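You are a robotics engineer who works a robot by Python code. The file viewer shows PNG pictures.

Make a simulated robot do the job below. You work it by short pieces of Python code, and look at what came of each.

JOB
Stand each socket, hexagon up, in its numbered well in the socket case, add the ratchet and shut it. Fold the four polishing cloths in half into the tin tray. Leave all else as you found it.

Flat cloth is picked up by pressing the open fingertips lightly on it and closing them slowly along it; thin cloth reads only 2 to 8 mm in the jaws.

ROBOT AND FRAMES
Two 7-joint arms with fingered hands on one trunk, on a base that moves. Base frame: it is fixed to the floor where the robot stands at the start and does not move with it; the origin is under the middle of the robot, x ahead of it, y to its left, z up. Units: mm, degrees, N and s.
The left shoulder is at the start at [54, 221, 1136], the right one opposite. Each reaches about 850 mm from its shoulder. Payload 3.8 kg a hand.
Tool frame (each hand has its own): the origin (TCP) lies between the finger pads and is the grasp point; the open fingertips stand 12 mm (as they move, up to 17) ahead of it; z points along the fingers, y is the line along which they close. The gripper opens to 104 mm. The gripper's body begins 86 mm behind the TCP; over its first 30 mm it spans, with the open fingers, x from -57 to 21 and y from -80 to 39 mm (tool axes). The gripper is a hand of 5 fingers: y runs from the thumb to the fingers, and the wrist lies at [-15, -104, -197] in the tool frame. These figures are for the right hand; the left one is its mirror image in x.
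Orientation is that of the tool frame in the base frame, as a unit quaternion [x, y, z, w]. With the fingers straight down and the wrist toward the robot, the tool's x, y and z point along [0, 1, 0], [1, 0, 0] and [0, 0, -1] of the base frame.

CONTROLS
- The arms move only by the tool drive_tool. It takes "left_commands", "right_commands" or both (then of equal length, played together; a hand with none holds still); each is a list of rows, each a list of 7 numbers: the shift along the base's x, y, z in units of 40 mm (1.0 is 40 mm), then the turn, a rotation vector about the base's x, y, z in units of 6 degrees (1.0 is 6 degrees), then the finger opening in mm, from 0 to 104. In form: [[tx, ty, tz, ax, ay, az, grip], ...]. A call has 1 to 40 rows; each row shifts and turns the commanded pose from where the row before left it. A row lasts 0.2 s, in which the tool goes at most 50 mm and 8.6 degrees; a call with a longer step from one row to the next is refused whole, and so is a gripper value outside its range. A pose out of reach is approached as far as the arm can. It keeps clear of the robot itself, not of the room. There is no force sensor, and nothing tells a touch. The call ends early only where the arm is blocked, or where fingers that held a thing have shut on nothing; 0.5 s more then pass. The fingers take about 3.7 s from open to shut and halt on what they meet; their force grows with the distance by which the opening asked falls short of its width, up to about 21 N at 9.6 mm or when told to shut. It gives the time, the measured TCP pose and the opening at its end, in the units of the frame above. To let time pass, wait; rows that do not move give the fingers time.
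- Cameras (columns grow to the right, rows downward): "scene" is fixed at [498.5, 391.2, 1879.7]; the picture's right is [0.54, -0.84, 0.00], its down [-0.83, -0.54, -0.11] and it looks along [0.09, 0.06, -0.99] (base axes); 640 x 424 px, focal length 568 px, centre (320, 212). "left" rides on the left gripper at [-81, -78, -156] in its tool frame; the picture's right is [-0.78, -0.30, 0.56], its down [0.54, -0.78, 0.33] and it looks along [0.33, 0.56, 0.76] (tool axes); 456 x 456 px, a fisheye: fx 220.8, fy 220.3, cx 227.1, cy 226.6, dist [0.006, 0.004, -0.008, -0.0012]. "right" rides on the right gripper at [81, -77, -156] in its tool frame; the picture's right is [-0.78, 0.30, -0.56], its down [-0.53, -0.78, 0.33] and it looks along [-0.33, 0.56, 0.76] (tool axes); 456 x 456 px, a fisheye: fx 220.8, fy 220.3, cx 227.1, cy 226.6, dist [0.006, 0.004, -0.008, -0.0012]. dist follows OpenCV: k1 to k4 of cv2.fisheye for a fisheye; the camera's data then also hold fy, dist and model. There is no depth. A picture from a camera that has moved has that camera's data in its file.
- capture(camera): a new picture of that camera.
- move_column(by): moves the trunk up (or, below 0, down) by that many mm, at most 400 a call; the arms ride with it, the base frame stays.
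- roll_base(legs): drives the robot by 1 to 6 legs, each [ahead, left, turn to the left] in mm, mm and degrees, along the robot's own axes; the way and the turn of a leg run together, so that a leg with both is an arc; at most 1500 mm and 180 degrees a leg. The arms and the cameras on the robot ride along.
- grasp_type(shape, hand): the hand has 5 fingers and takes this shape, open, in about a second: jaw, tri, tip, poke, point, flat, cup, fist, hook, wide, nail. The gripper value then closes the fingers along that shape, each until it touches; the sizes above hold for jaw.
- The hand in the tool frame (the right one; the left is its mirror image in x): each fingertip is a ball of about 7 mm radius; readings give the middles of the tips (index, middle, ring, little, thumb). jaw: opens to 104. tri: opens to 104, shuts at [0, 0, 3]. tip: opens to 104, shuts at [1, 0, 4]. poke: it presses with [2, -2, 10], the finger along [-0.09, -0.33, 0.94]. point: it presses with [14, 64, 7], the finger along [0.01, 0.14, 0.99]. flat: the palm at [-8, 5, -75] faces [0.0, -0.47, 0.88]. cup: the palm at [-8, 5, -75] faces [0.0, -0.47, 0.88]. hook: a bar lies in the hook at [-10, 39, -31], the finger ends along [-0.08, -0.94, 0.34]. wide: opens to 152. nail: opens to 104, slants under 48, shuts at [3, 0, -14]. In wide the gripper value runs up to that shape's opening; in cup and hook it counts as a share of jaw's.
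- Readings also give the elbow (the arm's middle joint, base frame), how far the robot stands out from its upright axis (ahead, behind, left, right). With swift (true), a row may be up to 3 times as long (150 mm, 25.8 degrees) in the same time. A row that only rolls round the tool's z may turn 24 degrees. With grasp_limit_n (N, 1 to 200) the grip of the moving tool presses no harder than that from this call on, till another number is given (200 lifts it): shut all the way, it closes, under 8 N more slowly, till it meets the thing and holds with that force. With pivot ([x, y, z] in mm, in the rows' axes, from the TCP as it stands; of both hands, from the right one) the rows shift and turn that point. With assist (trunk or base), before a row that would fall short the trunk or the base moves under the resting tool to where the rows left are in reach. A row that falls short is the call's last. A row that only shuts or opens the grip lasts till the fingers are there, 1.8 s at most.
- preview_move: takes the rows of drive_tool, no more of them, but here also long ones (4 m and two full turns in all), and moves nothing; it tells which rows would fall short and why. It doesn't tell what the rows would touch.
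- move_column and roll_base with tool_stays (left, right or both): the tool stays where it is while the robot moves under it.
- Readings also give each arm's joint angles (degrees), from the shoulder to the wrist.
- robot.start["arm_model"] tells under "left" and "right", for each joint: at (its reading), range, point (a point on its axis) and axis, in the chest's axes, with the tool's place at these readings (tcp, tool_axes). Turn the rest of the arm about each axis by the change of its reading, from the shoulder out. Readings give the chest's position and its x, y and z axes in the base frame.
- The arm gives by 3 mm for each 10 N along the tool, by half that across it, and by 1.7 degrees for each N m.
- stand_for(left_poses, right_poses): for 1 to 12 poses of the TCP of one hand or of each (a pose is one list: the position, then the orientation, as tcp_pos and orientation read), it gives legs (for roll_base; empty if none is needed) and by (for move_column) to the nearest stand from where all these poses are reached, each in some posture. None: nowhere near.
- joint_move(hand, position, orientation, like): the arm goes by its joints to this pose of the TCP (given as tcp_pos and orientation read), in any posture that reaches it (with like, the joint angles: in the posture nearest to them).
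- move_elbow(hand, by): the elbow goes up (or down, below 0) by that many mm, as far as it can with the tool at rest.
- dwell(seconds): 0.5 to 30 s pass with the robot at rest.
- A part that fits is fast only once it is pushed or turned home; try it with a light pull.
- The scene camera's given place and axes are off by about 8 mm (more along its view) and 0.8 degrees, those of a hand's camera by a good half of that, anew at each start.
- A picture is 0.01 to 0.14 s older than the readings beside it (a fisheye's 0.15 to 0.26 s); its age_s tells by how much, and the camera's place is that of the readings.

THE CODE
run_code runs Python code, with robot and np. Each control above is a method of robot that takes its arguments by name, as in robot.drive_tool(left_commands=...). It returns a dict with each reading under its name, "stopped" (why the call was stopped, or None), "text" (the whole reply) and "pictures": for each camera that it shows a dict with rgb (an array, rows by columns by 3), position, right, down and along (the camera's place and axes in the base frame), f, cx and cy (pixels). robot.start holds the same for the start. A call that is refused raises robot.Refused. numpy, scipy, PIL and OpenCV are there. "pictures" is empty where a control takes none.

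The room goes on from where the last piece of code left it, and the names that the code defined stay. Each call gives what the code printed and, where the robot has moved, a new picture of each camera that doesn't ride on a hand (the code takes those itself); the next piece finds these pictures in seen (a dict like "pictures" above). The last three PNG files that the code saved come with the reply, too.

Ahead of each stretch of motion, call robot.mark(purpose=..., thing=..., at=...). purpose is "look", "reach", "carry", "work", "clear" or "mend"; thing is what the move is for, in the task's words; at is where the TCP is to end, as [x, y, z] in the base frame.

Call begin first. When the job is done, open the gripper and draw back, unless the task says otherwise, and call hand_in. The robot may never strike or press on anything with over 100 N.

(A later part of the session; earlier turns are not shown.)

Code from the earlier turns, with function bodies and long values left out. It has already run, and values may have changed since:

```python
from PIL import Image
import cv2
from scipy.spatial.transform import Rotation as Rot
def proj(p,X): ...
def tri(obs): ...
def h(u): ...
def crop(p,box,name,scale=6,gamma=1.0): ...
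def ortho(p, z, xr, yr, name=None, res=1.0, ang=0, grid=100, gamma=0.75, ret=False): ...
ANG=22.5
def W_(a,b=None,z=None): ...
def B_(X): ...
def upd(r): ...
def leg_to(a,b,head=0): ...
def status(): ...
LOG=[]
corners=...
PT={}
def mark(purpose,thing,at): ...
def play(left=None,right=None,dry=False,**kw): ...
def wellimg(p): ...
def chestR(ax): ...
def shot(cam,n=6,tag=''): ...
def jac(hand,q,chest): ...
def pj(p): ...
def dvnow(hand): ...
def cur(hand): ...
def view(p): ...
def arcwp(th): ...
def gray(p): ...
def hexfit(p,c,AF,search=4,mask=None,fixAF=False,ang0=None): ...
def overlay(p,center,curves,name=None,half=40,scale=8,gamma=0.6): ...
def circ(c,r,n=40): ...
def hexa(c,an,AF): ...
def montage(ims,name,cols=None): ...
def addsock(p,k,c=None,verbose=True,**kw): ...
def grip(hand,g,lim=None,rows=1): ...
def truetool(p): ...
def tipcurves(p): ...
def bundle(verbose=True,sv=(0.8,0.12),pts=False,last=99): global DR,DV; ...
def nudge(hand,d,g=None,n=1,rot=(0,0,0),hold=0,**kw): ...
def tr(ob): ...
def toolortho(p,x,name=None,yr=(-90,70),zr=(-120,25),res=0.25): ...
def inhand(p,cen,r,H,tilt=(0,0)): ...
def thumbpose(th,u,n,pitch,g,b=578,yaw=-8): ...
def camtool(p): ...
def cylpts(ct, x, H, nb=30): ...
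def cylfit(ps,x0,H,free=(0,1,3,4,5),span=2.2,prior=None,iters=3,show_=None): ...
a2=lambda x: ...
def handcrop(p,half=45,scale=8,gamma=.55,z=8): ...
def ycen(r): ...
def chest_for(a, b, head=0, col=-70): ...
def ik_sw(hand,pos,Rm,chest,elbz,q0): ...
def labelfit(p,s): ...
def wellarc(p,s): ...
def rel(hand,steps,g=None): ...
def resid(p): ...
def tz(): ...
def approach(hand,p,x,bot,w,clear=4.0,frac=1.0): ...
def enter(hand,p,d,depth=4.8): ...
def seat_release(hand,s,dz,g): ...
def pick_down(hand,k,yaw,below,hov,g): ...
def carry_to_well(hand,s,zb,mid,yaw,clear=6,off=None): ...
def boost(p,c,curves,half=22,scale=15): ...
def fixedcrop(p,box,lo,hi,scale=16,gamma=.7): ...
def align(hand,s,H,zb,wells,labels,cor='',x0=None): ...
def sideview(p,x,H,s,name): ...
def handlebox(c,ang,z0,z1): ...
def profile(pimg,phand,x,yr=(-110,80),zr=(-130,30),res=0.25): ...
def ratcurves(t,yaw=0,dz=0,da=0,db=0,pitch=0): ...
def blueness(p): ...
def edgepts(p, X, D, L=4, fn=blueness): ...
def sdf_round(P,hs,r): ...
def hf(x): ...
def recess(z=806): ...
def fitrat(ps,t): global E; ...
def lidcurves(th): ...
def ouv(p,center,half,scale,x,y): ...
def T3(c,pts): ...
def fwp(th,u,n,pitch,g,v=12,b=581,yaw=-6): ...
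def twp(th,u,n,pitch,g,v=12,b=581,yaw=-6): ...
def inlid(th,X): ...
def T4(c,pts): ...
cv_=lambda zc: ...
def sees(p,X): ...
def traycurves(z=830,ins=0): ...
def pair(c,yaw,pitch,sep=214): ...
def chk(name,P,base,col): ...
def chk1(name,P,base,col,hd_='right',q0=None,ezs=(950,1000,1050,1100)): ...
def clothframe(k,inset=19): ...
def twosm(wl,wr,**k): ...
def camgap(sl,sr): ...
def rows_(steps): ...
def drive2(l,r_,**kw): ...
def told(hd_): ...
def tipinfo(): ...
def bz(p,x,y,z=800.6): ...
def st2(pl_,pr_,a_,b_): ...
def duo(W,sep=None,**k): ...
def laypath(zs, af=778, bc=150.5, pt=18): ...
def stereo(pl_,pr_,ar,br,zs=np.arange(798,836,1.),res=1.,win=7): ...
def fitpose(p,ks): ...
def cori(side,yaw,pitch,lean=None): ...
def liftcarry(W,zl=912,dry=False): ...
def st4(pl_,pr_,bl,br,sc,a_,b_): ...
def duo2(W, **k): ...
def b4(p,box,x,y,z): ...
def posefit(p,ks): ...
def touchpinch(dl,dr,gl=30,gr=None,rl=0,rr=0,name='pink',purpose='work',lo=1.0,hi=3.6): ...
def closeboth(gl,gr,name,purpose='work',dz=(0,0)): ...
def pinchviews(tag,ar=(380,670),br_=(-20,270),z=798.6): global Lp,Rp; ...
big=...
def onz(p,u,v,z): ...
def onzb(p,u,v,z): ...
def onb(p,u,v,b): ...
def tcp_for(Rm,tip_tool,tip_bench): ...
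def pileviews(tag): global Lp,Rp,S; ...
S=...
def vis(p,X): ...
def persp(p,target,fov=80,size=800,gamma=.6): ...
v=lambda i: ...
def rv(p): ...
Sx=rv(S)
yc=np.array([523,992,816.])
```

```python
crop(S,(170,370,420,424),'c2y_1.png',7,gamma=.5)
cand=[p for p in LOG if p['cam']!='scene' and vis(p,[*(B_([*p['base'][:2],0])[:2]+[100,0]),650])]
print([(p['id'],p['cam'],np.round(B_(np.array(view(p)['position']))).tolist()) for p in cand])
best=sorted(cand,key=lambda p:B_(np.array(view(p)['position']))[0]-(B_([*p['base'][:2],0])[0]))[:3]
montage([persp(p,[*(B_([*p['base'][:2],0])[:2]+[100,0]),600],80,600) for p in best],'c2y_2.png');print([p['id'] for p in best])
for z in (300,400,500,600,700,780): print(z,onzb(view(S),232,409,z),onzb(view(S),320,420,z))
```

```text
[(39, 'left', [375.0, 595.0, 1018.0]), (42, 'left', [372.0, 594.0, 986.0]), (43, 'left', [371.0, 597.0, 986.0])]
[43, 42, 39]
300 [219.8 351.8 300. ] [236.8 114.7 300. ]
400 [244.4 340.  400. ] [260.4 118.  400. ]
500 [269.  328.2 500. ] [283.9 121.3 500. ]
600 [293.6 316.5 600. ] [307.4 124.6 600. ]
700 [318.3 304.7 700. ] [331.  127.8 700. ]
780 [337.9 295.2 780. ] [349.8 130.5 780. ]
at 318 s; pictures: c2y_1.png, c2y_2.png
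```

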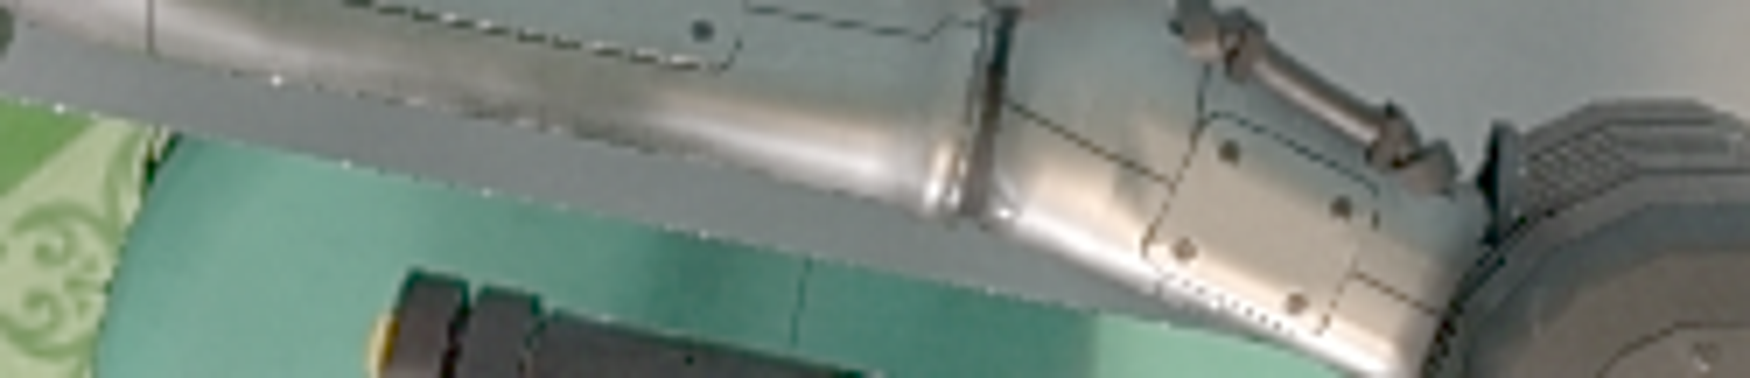

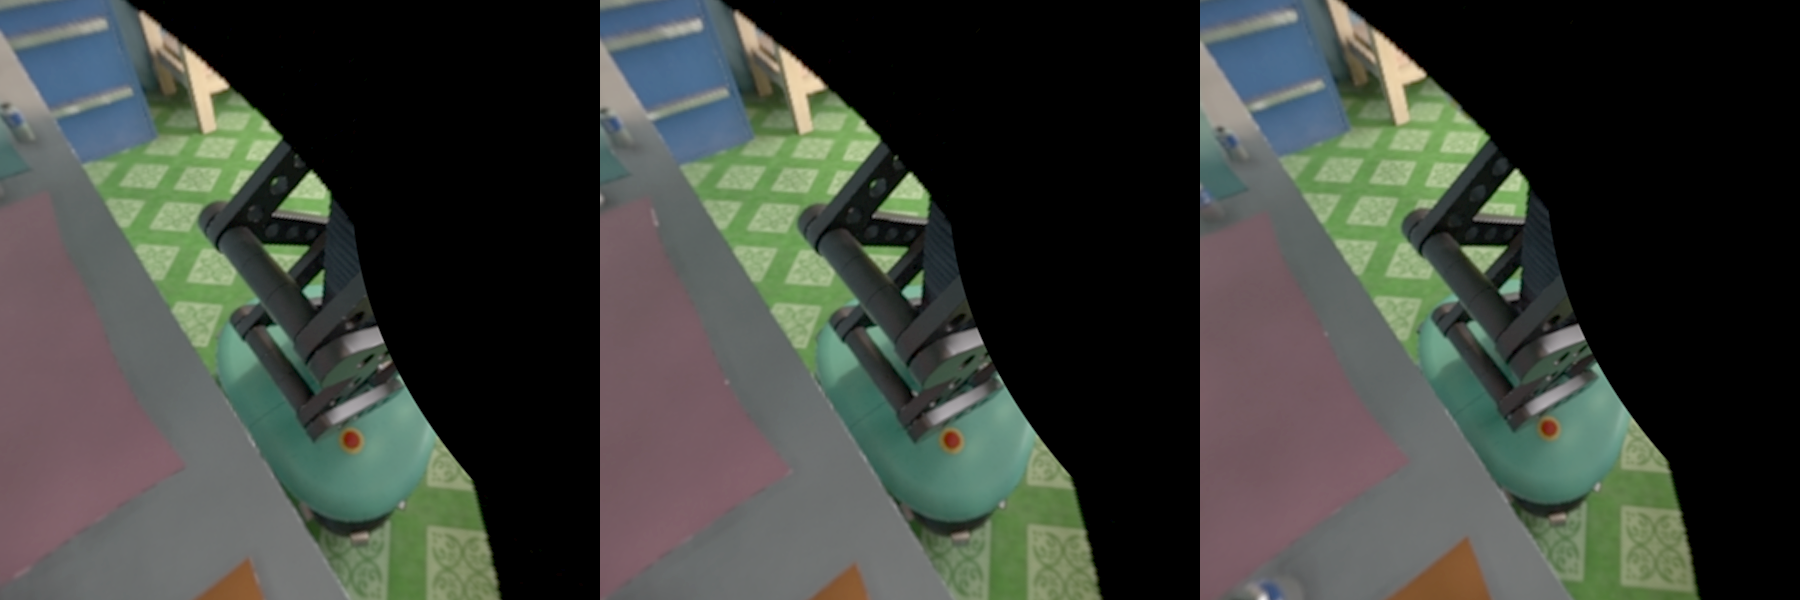

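```python
chk('stand',pair(yc,0,1,206),(87,575,22),0);chk('lift',pair([540,985,965],0,4,206),(87,575,22),0)
leg=leg_to(87,575,22);print(leg)
mark('reach','yellow polishing cloth',[490,1093,965])
r=upd(robot.roll_base(legs=[leg]));print(r.get('stopped'));print([l for l in r['text'].split('\n') if not any(l.startswith(x) for x in('time','left_','right_','trunk tr','chest'))]);status()
Lp=shot('left');Rp=shot('right')
montage([big(Lp),big(Rp)],'c2z_1.png')
montage([ortho(view(p),800.6,(370,680),(840,1150),None,res=.4,ang=ANG,grid=20,gamma=.6) for p in(Lp,Rp)],'c2z_2.png')
```

```text
stand  l: err 0.0 margin 59(q6) q [47, 54, -38, 83, 72, -56, -8] elb [93, 1059, 1006]; r: err 0.0 margin 20(q2) q [83, -3, -94, 76, -142, 89, -73] elb [460, 536, 1056];
lift  l: err 0.0 margin 56(q4) q [83, 64, -66, 88, 87, -58, 0] elb [98, 1087, 1106]; r: err 0.0 margin 20(q6) q [103, 0, -91, 82, -127, 95, -76] elb [477, 527, 1156];
[54.14312285933232, 356.4757048123978, 21.9]
None
['robot x, y, heading: [-139.8, 568.6, 44.2]', 'stands out: [630.0, 360.0, 560.0, 330.0]']
t 320.5 base [ 88.4 578.8] 21.7 chest [ 101.4  586.4 1142.1] bow 8.8
left [ 489.5 1093.9  967.2] yaw/pitch/roll [ 1.1  3.  -5.4] grip 55.3 tri q [ 51.9  65.7 -28.3  98.6  79.  -69.    1.6] elb [  62.2 1087.9 1057. ]
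right [497.1 880.6 961.4] yaw/pitch/roll [1.9 2.7 3.8] grip 56.4 tri q [ 100.3   -0.7  -88.7   89.4 -127.5  100.7  -73. ] elb [ 478.2  532.4 1145.1]
at 320 s; pictures: scene, c2z_1.png, c2z_2.png
```

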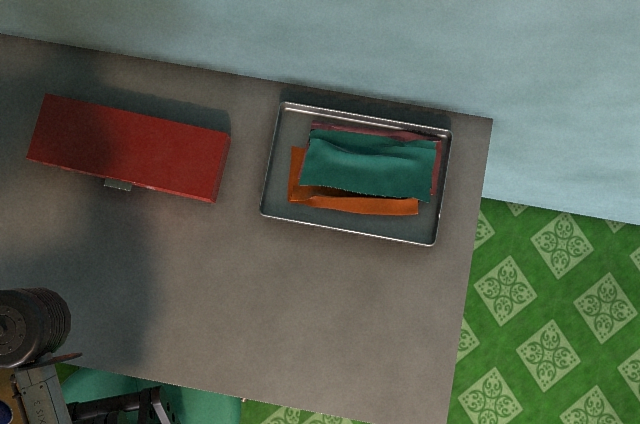

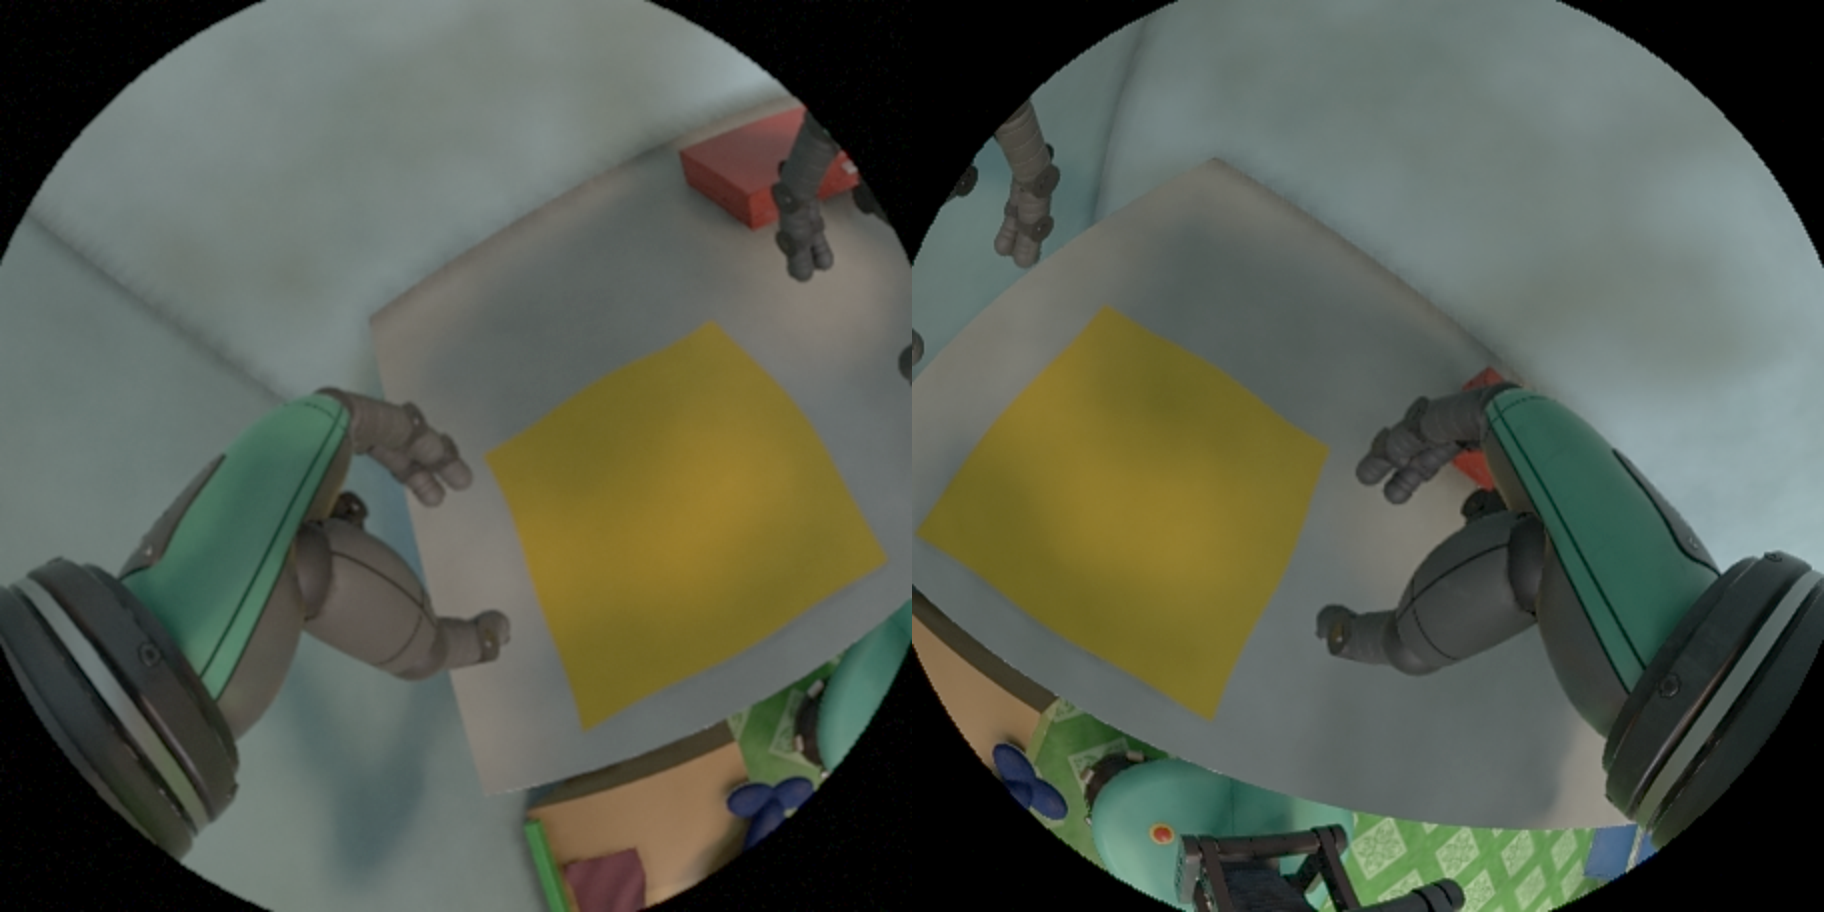

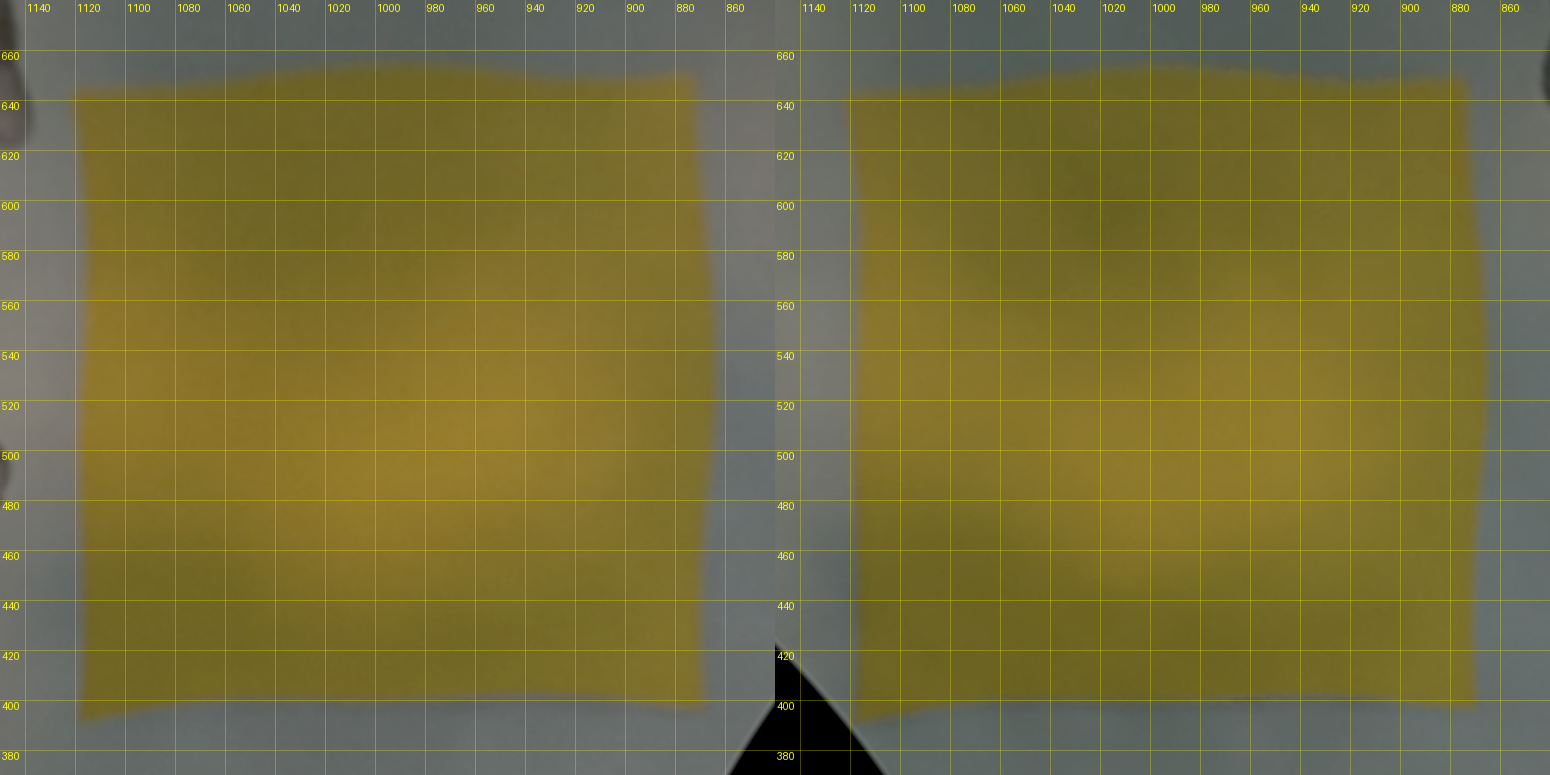

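```python
print({k:(np.round(PT[k],1),corners[k]) for k in PT if k.startswith('y_')})
for p in(Lp,Rp): fitpose(p,'y_fr y_nl y_nr')
SEP=212.0
W=[([508,990,900],1,2,56,32),([524.5,990.5,845],1,1,56,24),([524.5,990.5,826],1,1,56,12)]
sl,sr=duo(W);print(camgap(sl,sr),sl[-1][0],sr[-1][0])
mark('reach','yellow polishing cloth',sl[-1][0])
if play(sl,sr,dry=True):
    play(sl,sr);status();tipinfo()
    pinchviews('c3a_',(380,670),(850,1140),800.6)
    for p in(Lp,Rp): fitpose(p,'y_fr y_nl y_nr')
```

```text
{'y_fr': (array([649. , 872. , 800.6]), (665, 868, 1, -1)), 'y_nl': (array([ 391. , 1115.8,  800.6]), (415, 1125, -1, 1)), 'y_nr': (array([396.7, 867.6, 800.6]), (410, 875, -1, -1))}
left 250 [('y_fr', [2.1, 0.2]), ('y_nl', [0.2, 2.7]), ('y_nr', [-0.3, 0.8])]
right 251 [('y_fr', [0.1, 0.7]), ('y_nl', [0.3, 2.3]), ('y_nr', [0.1, 2.0])]
[76. 74. 72. 72. 72. 72. 72. 72.] [ 522.7 1096.5  826. ] [526.3 884.5 826. ]
8 rows: ['every row is in reach']
["left joints allow a turn about the tool's z of: [70.0, -160.0]", "right joints allow a turn about the tool's z of: [50.0, -80.0]"]
t 323.1 base [ 88.5 578.5] 21.6 chest [ 101.6  585.3 1142. ] bow 8.8
left [ 522.5 1092.8  829.7] yaw/pitch/roll [ 0.4  1.5 -4.7] grip 55.3 tri q [ 45.2  55.6 -34.6  87.2  70.5 -57.1  -5.3] elb [  88.7 1066.1 1007. ]
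right [527.5 883.6 824.5] yaw/pitch/roll [0.7 1.  4.1] grip 56.4 tri q [  89.7   -1.6  -99.9   79.8 -135.2   86.5  -69.8] elb [ 472.6  534.7 1084.9]
left told [ 522.5 1092.8  829.7] grip 55.3 [[-9.3, 35.1, 4.3], [7.7, 35.4, 3.8], [0.0, -36.1, 3.6]]
right told [527.5 883.6 824.5] grip 56.4 [[9.0, 34.9, 5.0], [-9.3, 34.2, 4.2], [0.1, -36.1, 3.9]]
left 252 [ 521.8 1094.5  825.9] [array([ 557. , 1085.4,  823. ]), array([ 557.1, 1102.4,  822.1]), array([ 485.7, 1093.7,  821.6])]
right 253 [527.3 884.3 826.8] [array([562.2, 894.1, 823. ]), array([561.7, 875.7, 822.4]), array([491.3, 884.3, 822.4])]
left 252 [('y_fr', [2.8, -2.0]), ('y_nl', [-0.0, 1.8])]
right 253 [('y_fr', [2.6, -0.5]), ('y_nr', [-0.6, -0.7])]
at 323 s; pictures: scene, c3a_1.png, c3a_2.png
```

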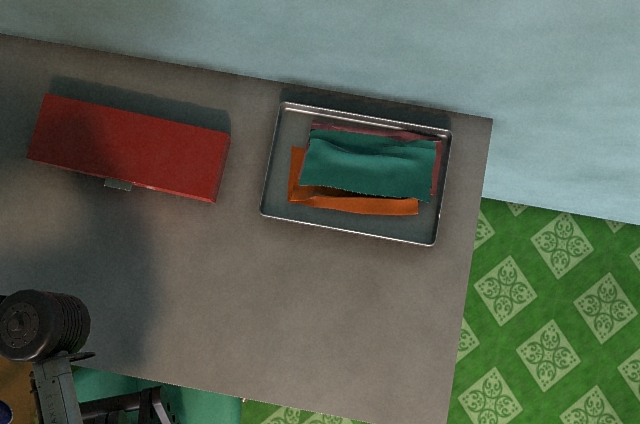

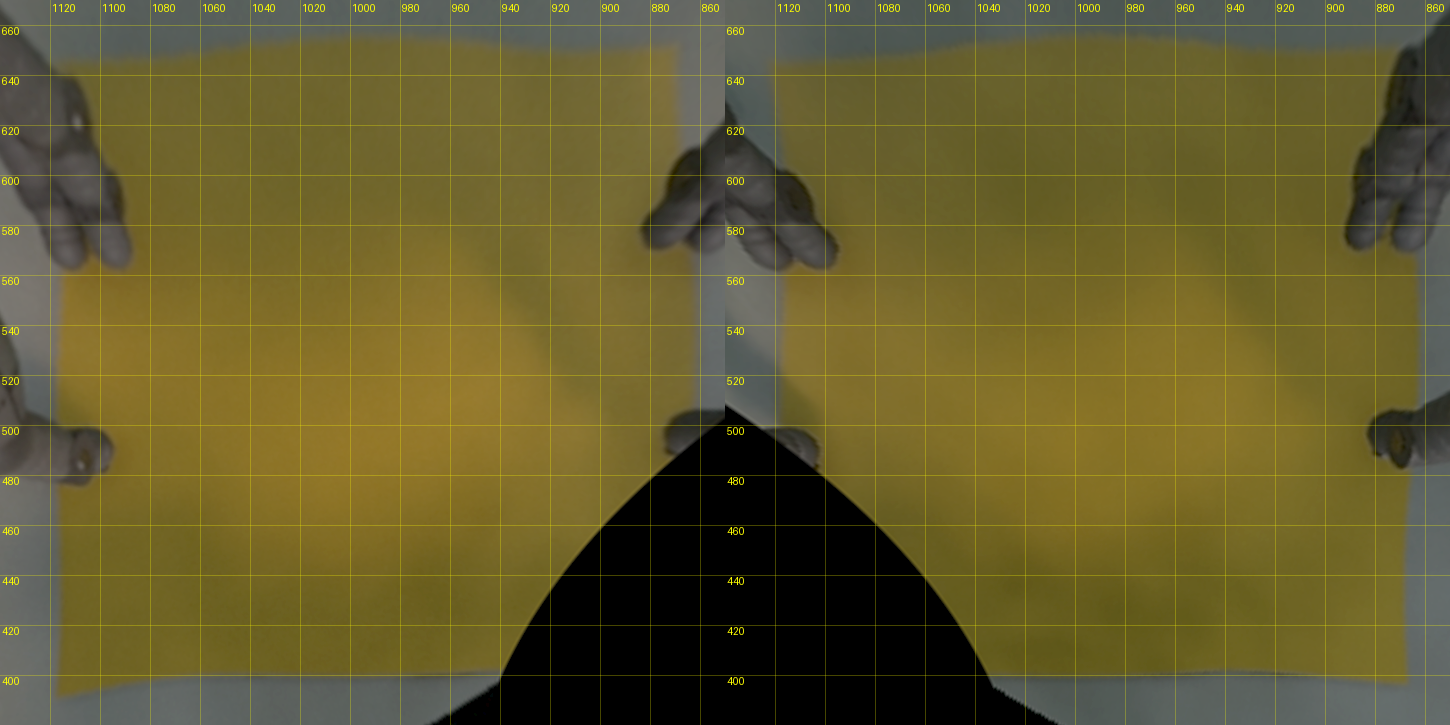

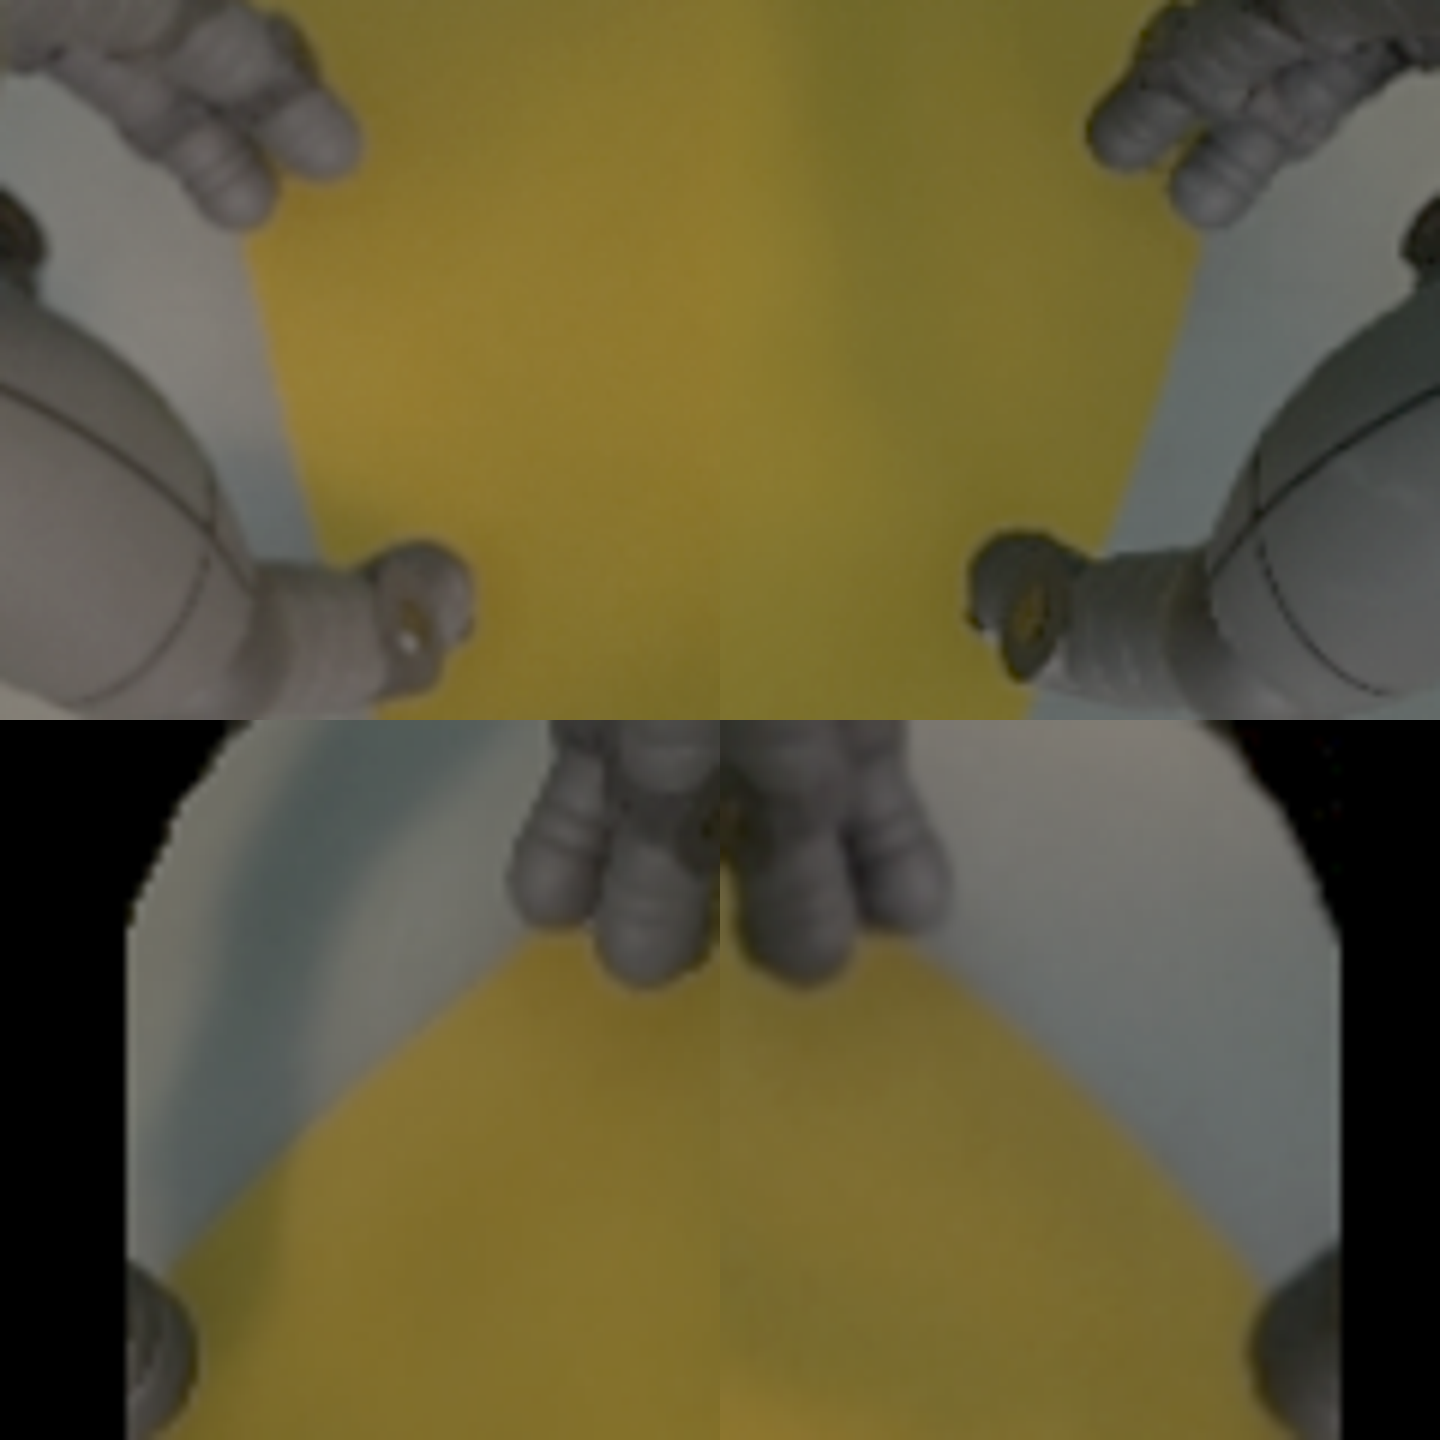

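```python
mark('reach','yellow polishing cloth',cur('left')[0]+[0,2,-13.3])
ok=touchpinch((0.5,2,-13.3),(-0.5,0,-14.2),gl=56,gr=56,rl=0.4,rr=0,name='yellow',lo=1.3,hi=3.3)
pinchviews('c3b_',(380,670),(850,1140),800.6)
```

```text
left told [ 523.2 1094.9  817.5] grip 55.7 [[-9.3, 35.1, 4.3], [7.7, 35.4, 3.8], [0.0, -36.1, 3.6]]
right told [526.9 884.  810.5] grip 56.4 [[9.0, 34.9, 5.0], [-9.3, 34.2, 4.2], [0.1, -36.1, 3.9]]
short of the aim [0.2 0.1 1.1] [-0.1  0.4  0.2]
press is off
left 254 [ 522.4 1096.5  813.6] [array([ 557.7, 1087.4,  810.5]), array([ 557.7, 1104.3,  809.6]), array([ 486.3, 1095.7,  809.6])]
right 255 [526.8 884.7 812.8] [array([561.6, 894.5, 809. ]), array([561.2, 876.2, 808.4]), array([490.7, 884.6, 808.4])]
at 324 s; pictures: scene, c3b_1.png, c3b_2.png
```

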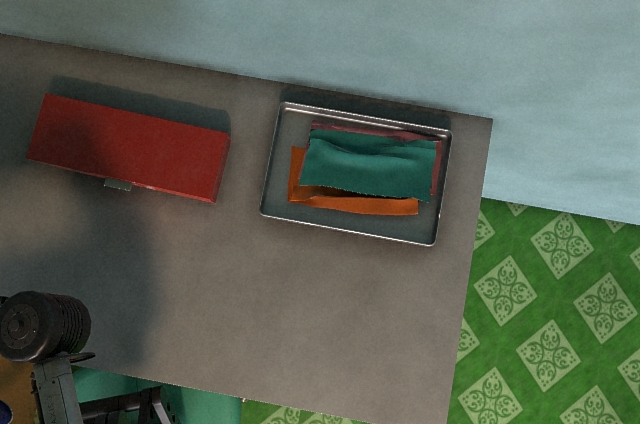

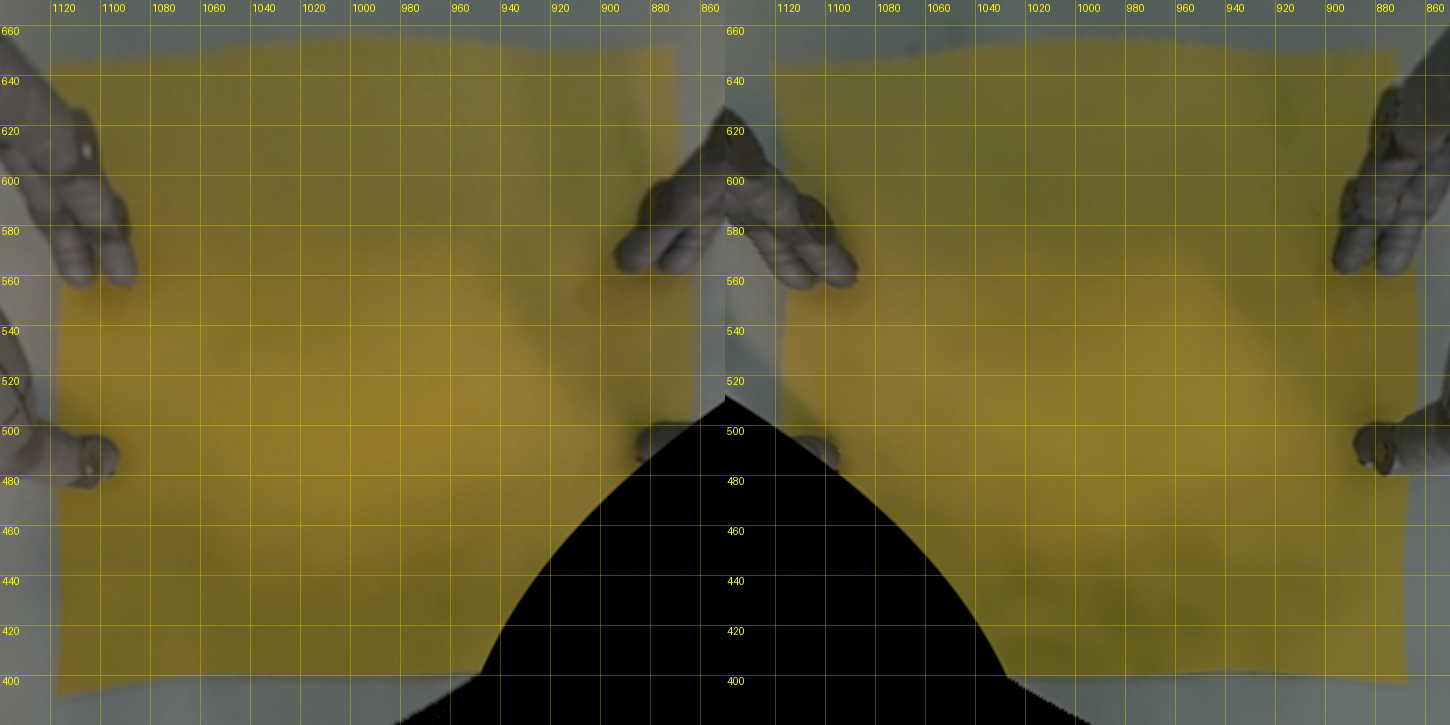

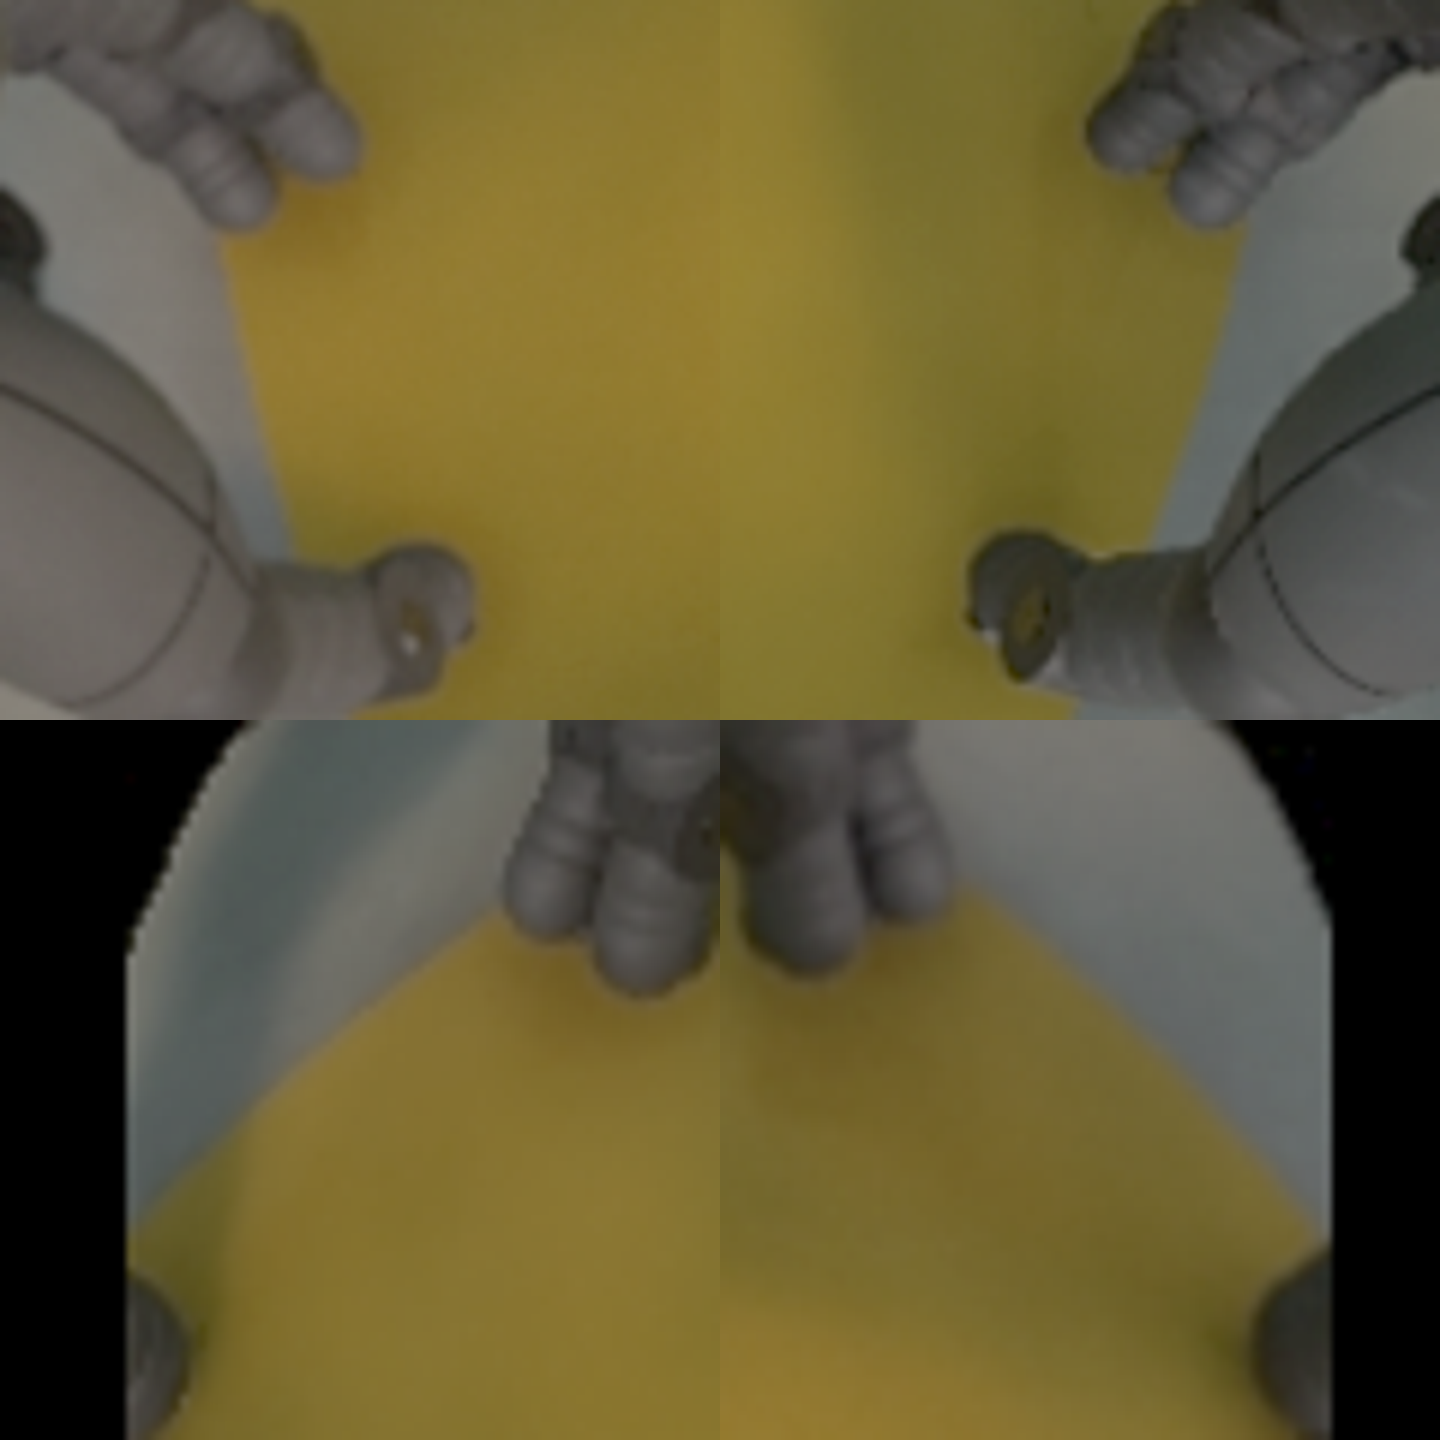

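```python
z0={k:told(k) for k in('left','right')}
drive2([((0,0,-1.5),56)],[((0,0,-2.7),56)]);tipinfo()
el=1.1+(told('left')-z0['left'])[2]+1.5;er=0.2+(told('right')-z0['right'])[2]+2.7;print(el,er)
if 1.5<=min(el,er) and max(el,er)<=3.3:
    closeboth(56,56,'yellow')
pinchviews('c3c_',(380,670),(850,1140),800.6)
```

```text
left told [ 523.1 1094.5  817.4] grip 56.0 [[-9.3, 35.1, 4.3], [8.4, 35.0, 3.6], [0.0, -36.1, 3.6]]
right told [527.  883.9 810. ] grip 56.2 [[9.0, 34.9, 5.0], [-9.3, 34.2, 4.2], [0.1, -36.1, 3.9]]
2.4999999999999774 2.4000000000000004
left told [ 523.1 1094.6  817. ] grip 7.2 [[-8.5, 10.2, 3.0], [9.4, 6.9, 2.0], [-3.2, -0.6, -1.1]]
right told [526.5 883.9 809.2] grip 9.3 [[8.3, 10.9, 3.1], [-9.2, 8.1, 2.9], [1.4, -3.8, -1.1]]
t 328.8 base [ 88.5 578.5] 21.6 chest [ 101.   584.6 1142.1] bow 8.8
left [ 523.1 1094.6  817. ] yaw/pitch/roll [ 0.5  1.1 -4.8] grip 7.2 tri q [ 44.9  54.5 -35.   85.3  70.3 -56.3  -6.5] elb [  91.2 1064.2 1002. ]
right [526.5 883.9 809.2] yaw/pitch/roll [0.9 1.1 4.2] grip 9.3 tri q [  88.4   -2.2 -101.2   78.5 -136.2   85.1  -69.2] elb [ 469.   536.3 1077.9]
left 256 [ 522.3 1096.2  813.1] [array([ 532.6, 1087.6,  810.9]), array([ 529.1, 1105.5,  810.5]), array([ 521.7, 1093.1,  814.5])]
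right 257 [526.4 884.6 811.5] [array([537.3, 893.3, 809.2]), array([534.7, 875.8, 808.1]), array([522.6, 885.9, 812.7])]
at 329 s; pictures: scene, c3c_1.png, c3c_2.png
```

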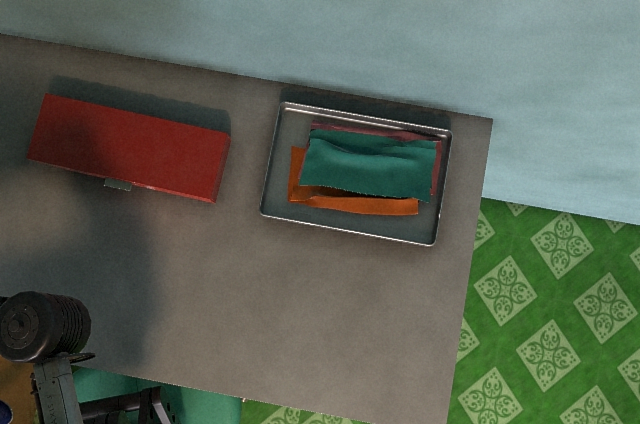

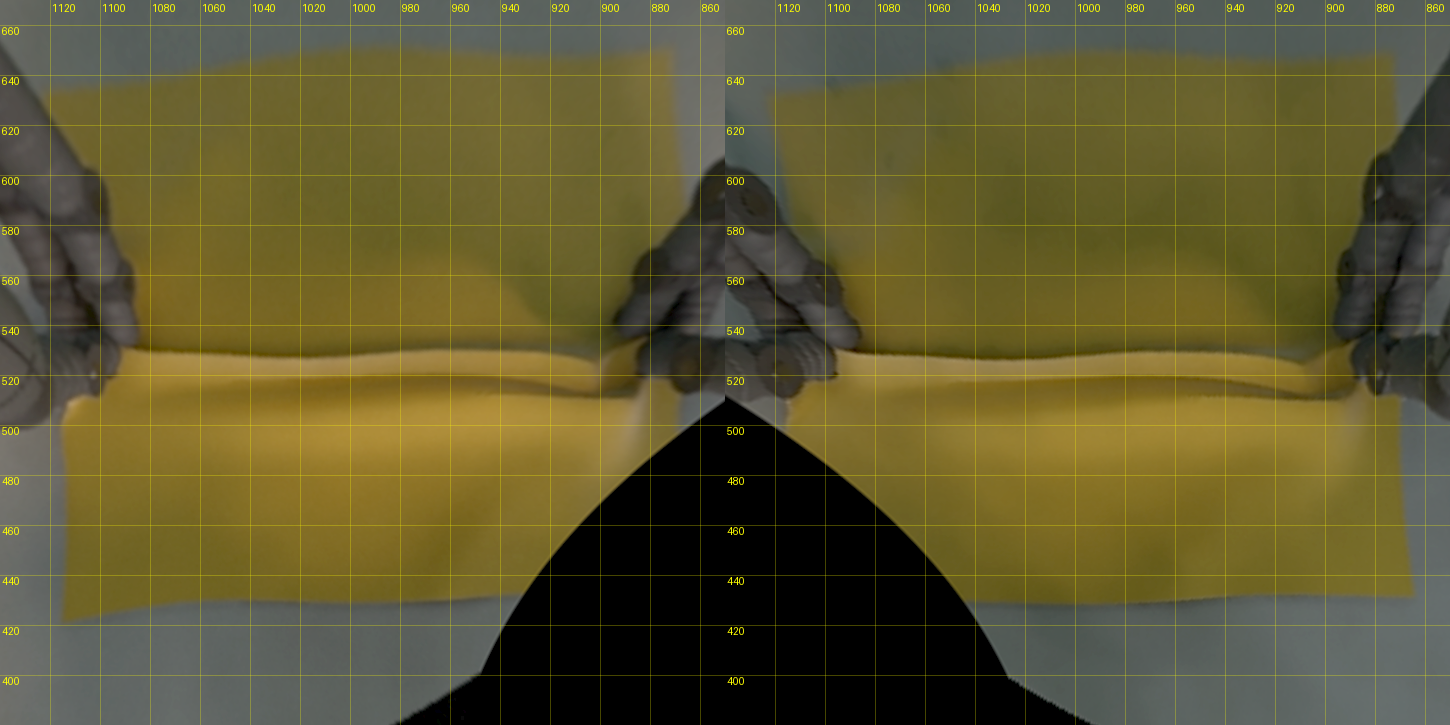

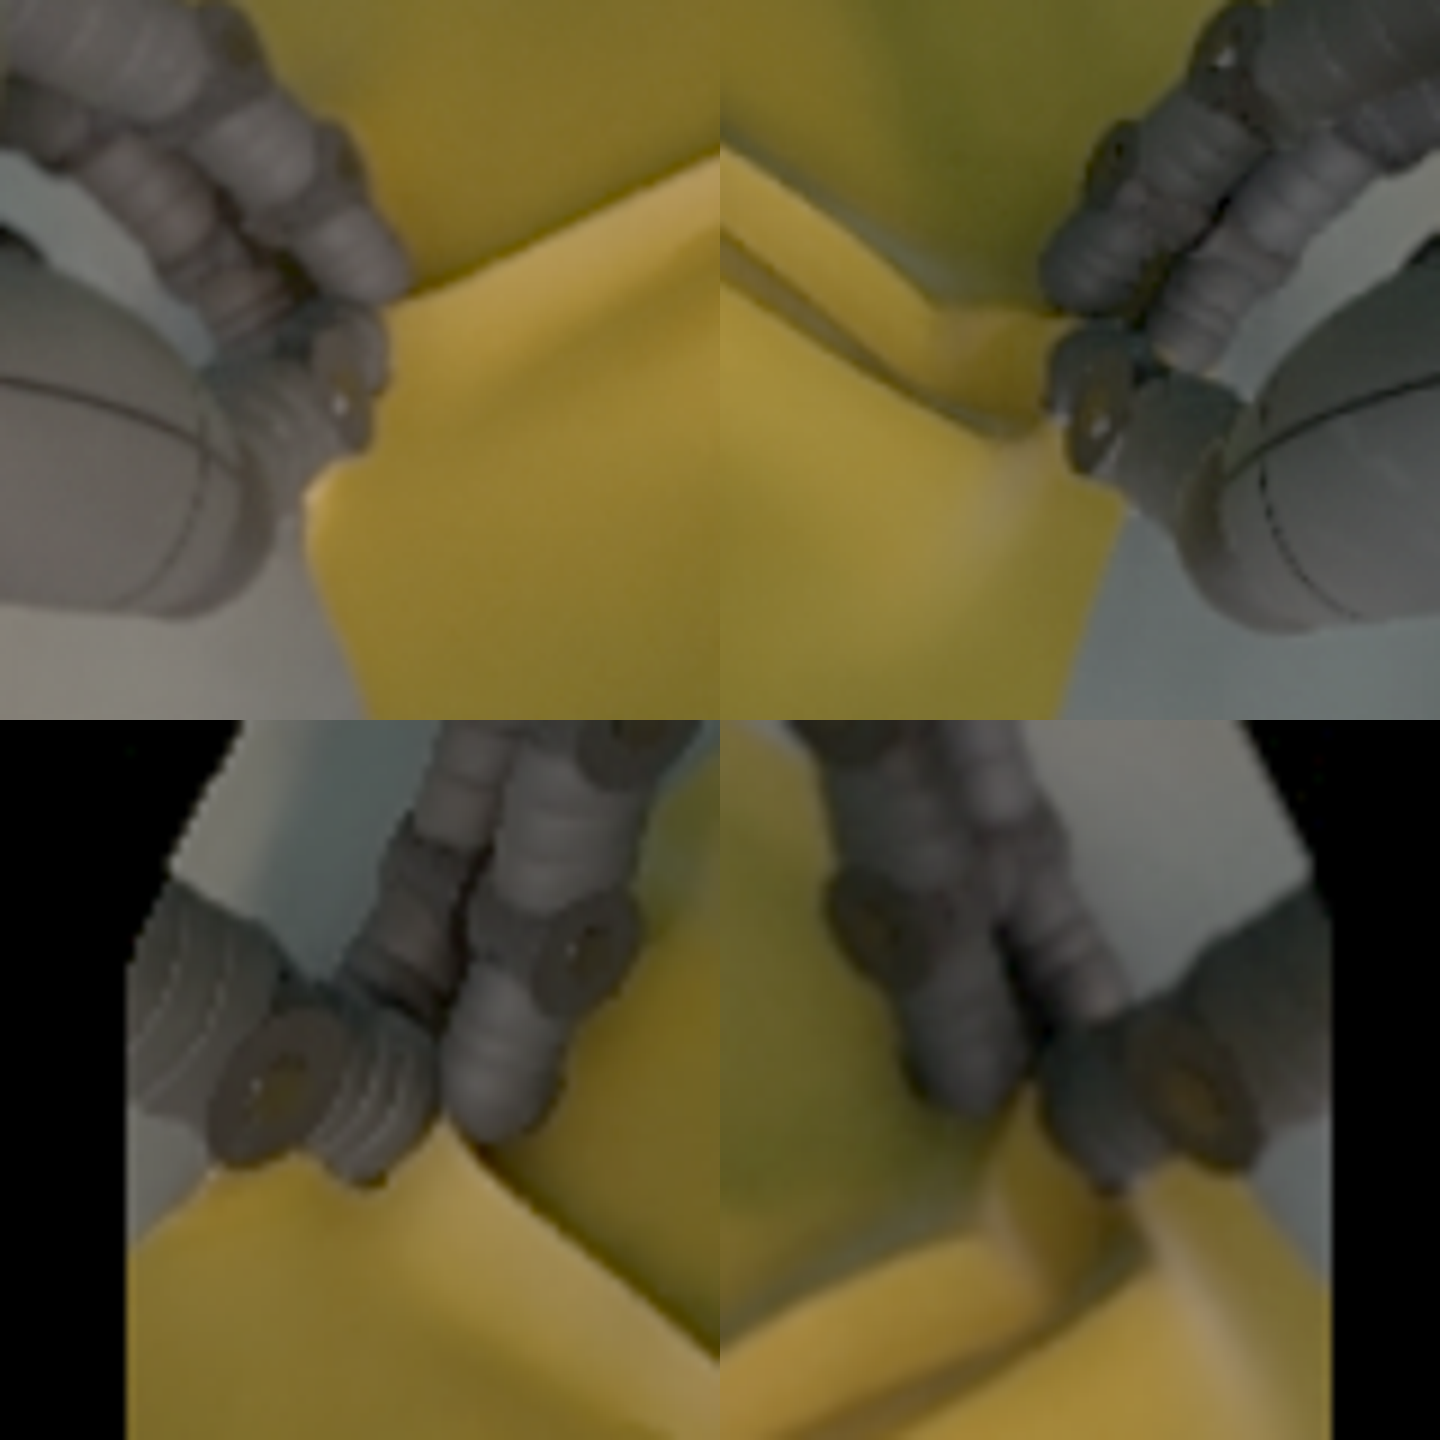

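```python
mark('carry','yellow polishing cloth',cur('left')[0]+[0,0,26])
st=[((0,0,4),0),((0,0,7),0),((0,0,9),0),((0,0,8),0)]
drive2(st,st);tipinfo();status()
pinchviews('c3d_',(380,670),(850,1140),800.6)
```

```text
left told [ 523.2 1094.5  843.1] grip 2.1 [[-8.1, 8.9, 4.2], [9.5, 3.9, 0.9], [-3.3, 3.5, -0.5]]
right told [527.5 883.6 835.5] grip 5.9 [[8.5, 6.2, 2.0], [-9.4, 7.5, 2.1], [2.8, -0.1, 0.0]]
t 330.1 base [ 88.5 578.5] 21.6 chest [ 101.7  585.3 1141.9] bow 8.8
left [ 523.2 1094.5  843.1] yaw/pitch/roll [ 0.4  1.  -4.8] grip 2.1 tri q [ 46.7  55.5 -34.2  87.2  70.7 -59.5  -5. ] elb [  91.4 1067.3 1009.9]
right [527.5 883.6 835.5] yaw/pitch/roll [0.9 1.1 4.2] grip 5.9 tri q [  89.8   -1.2  -98.3   80.7 -135.4   87.9  -70.7] elb [ 473.9  532.1 1087. ]
left 258 [ 522.5 1096.2  839.3] [array([ 531.6, 1087.9,  835.9]), array([ 526.3, 1105.6,  837.7]), array([ 526.1, 1093. ,  840.1])]
right 259 [527.3 884.3 837.8] [array([533.4, 893. , 836.6]), array([534.9, 875.2, 835.2]), array([527.1, 887.1, 838.1])]
at 330 s; pictures: scene, c3d_1.png, c3d_2.png
```

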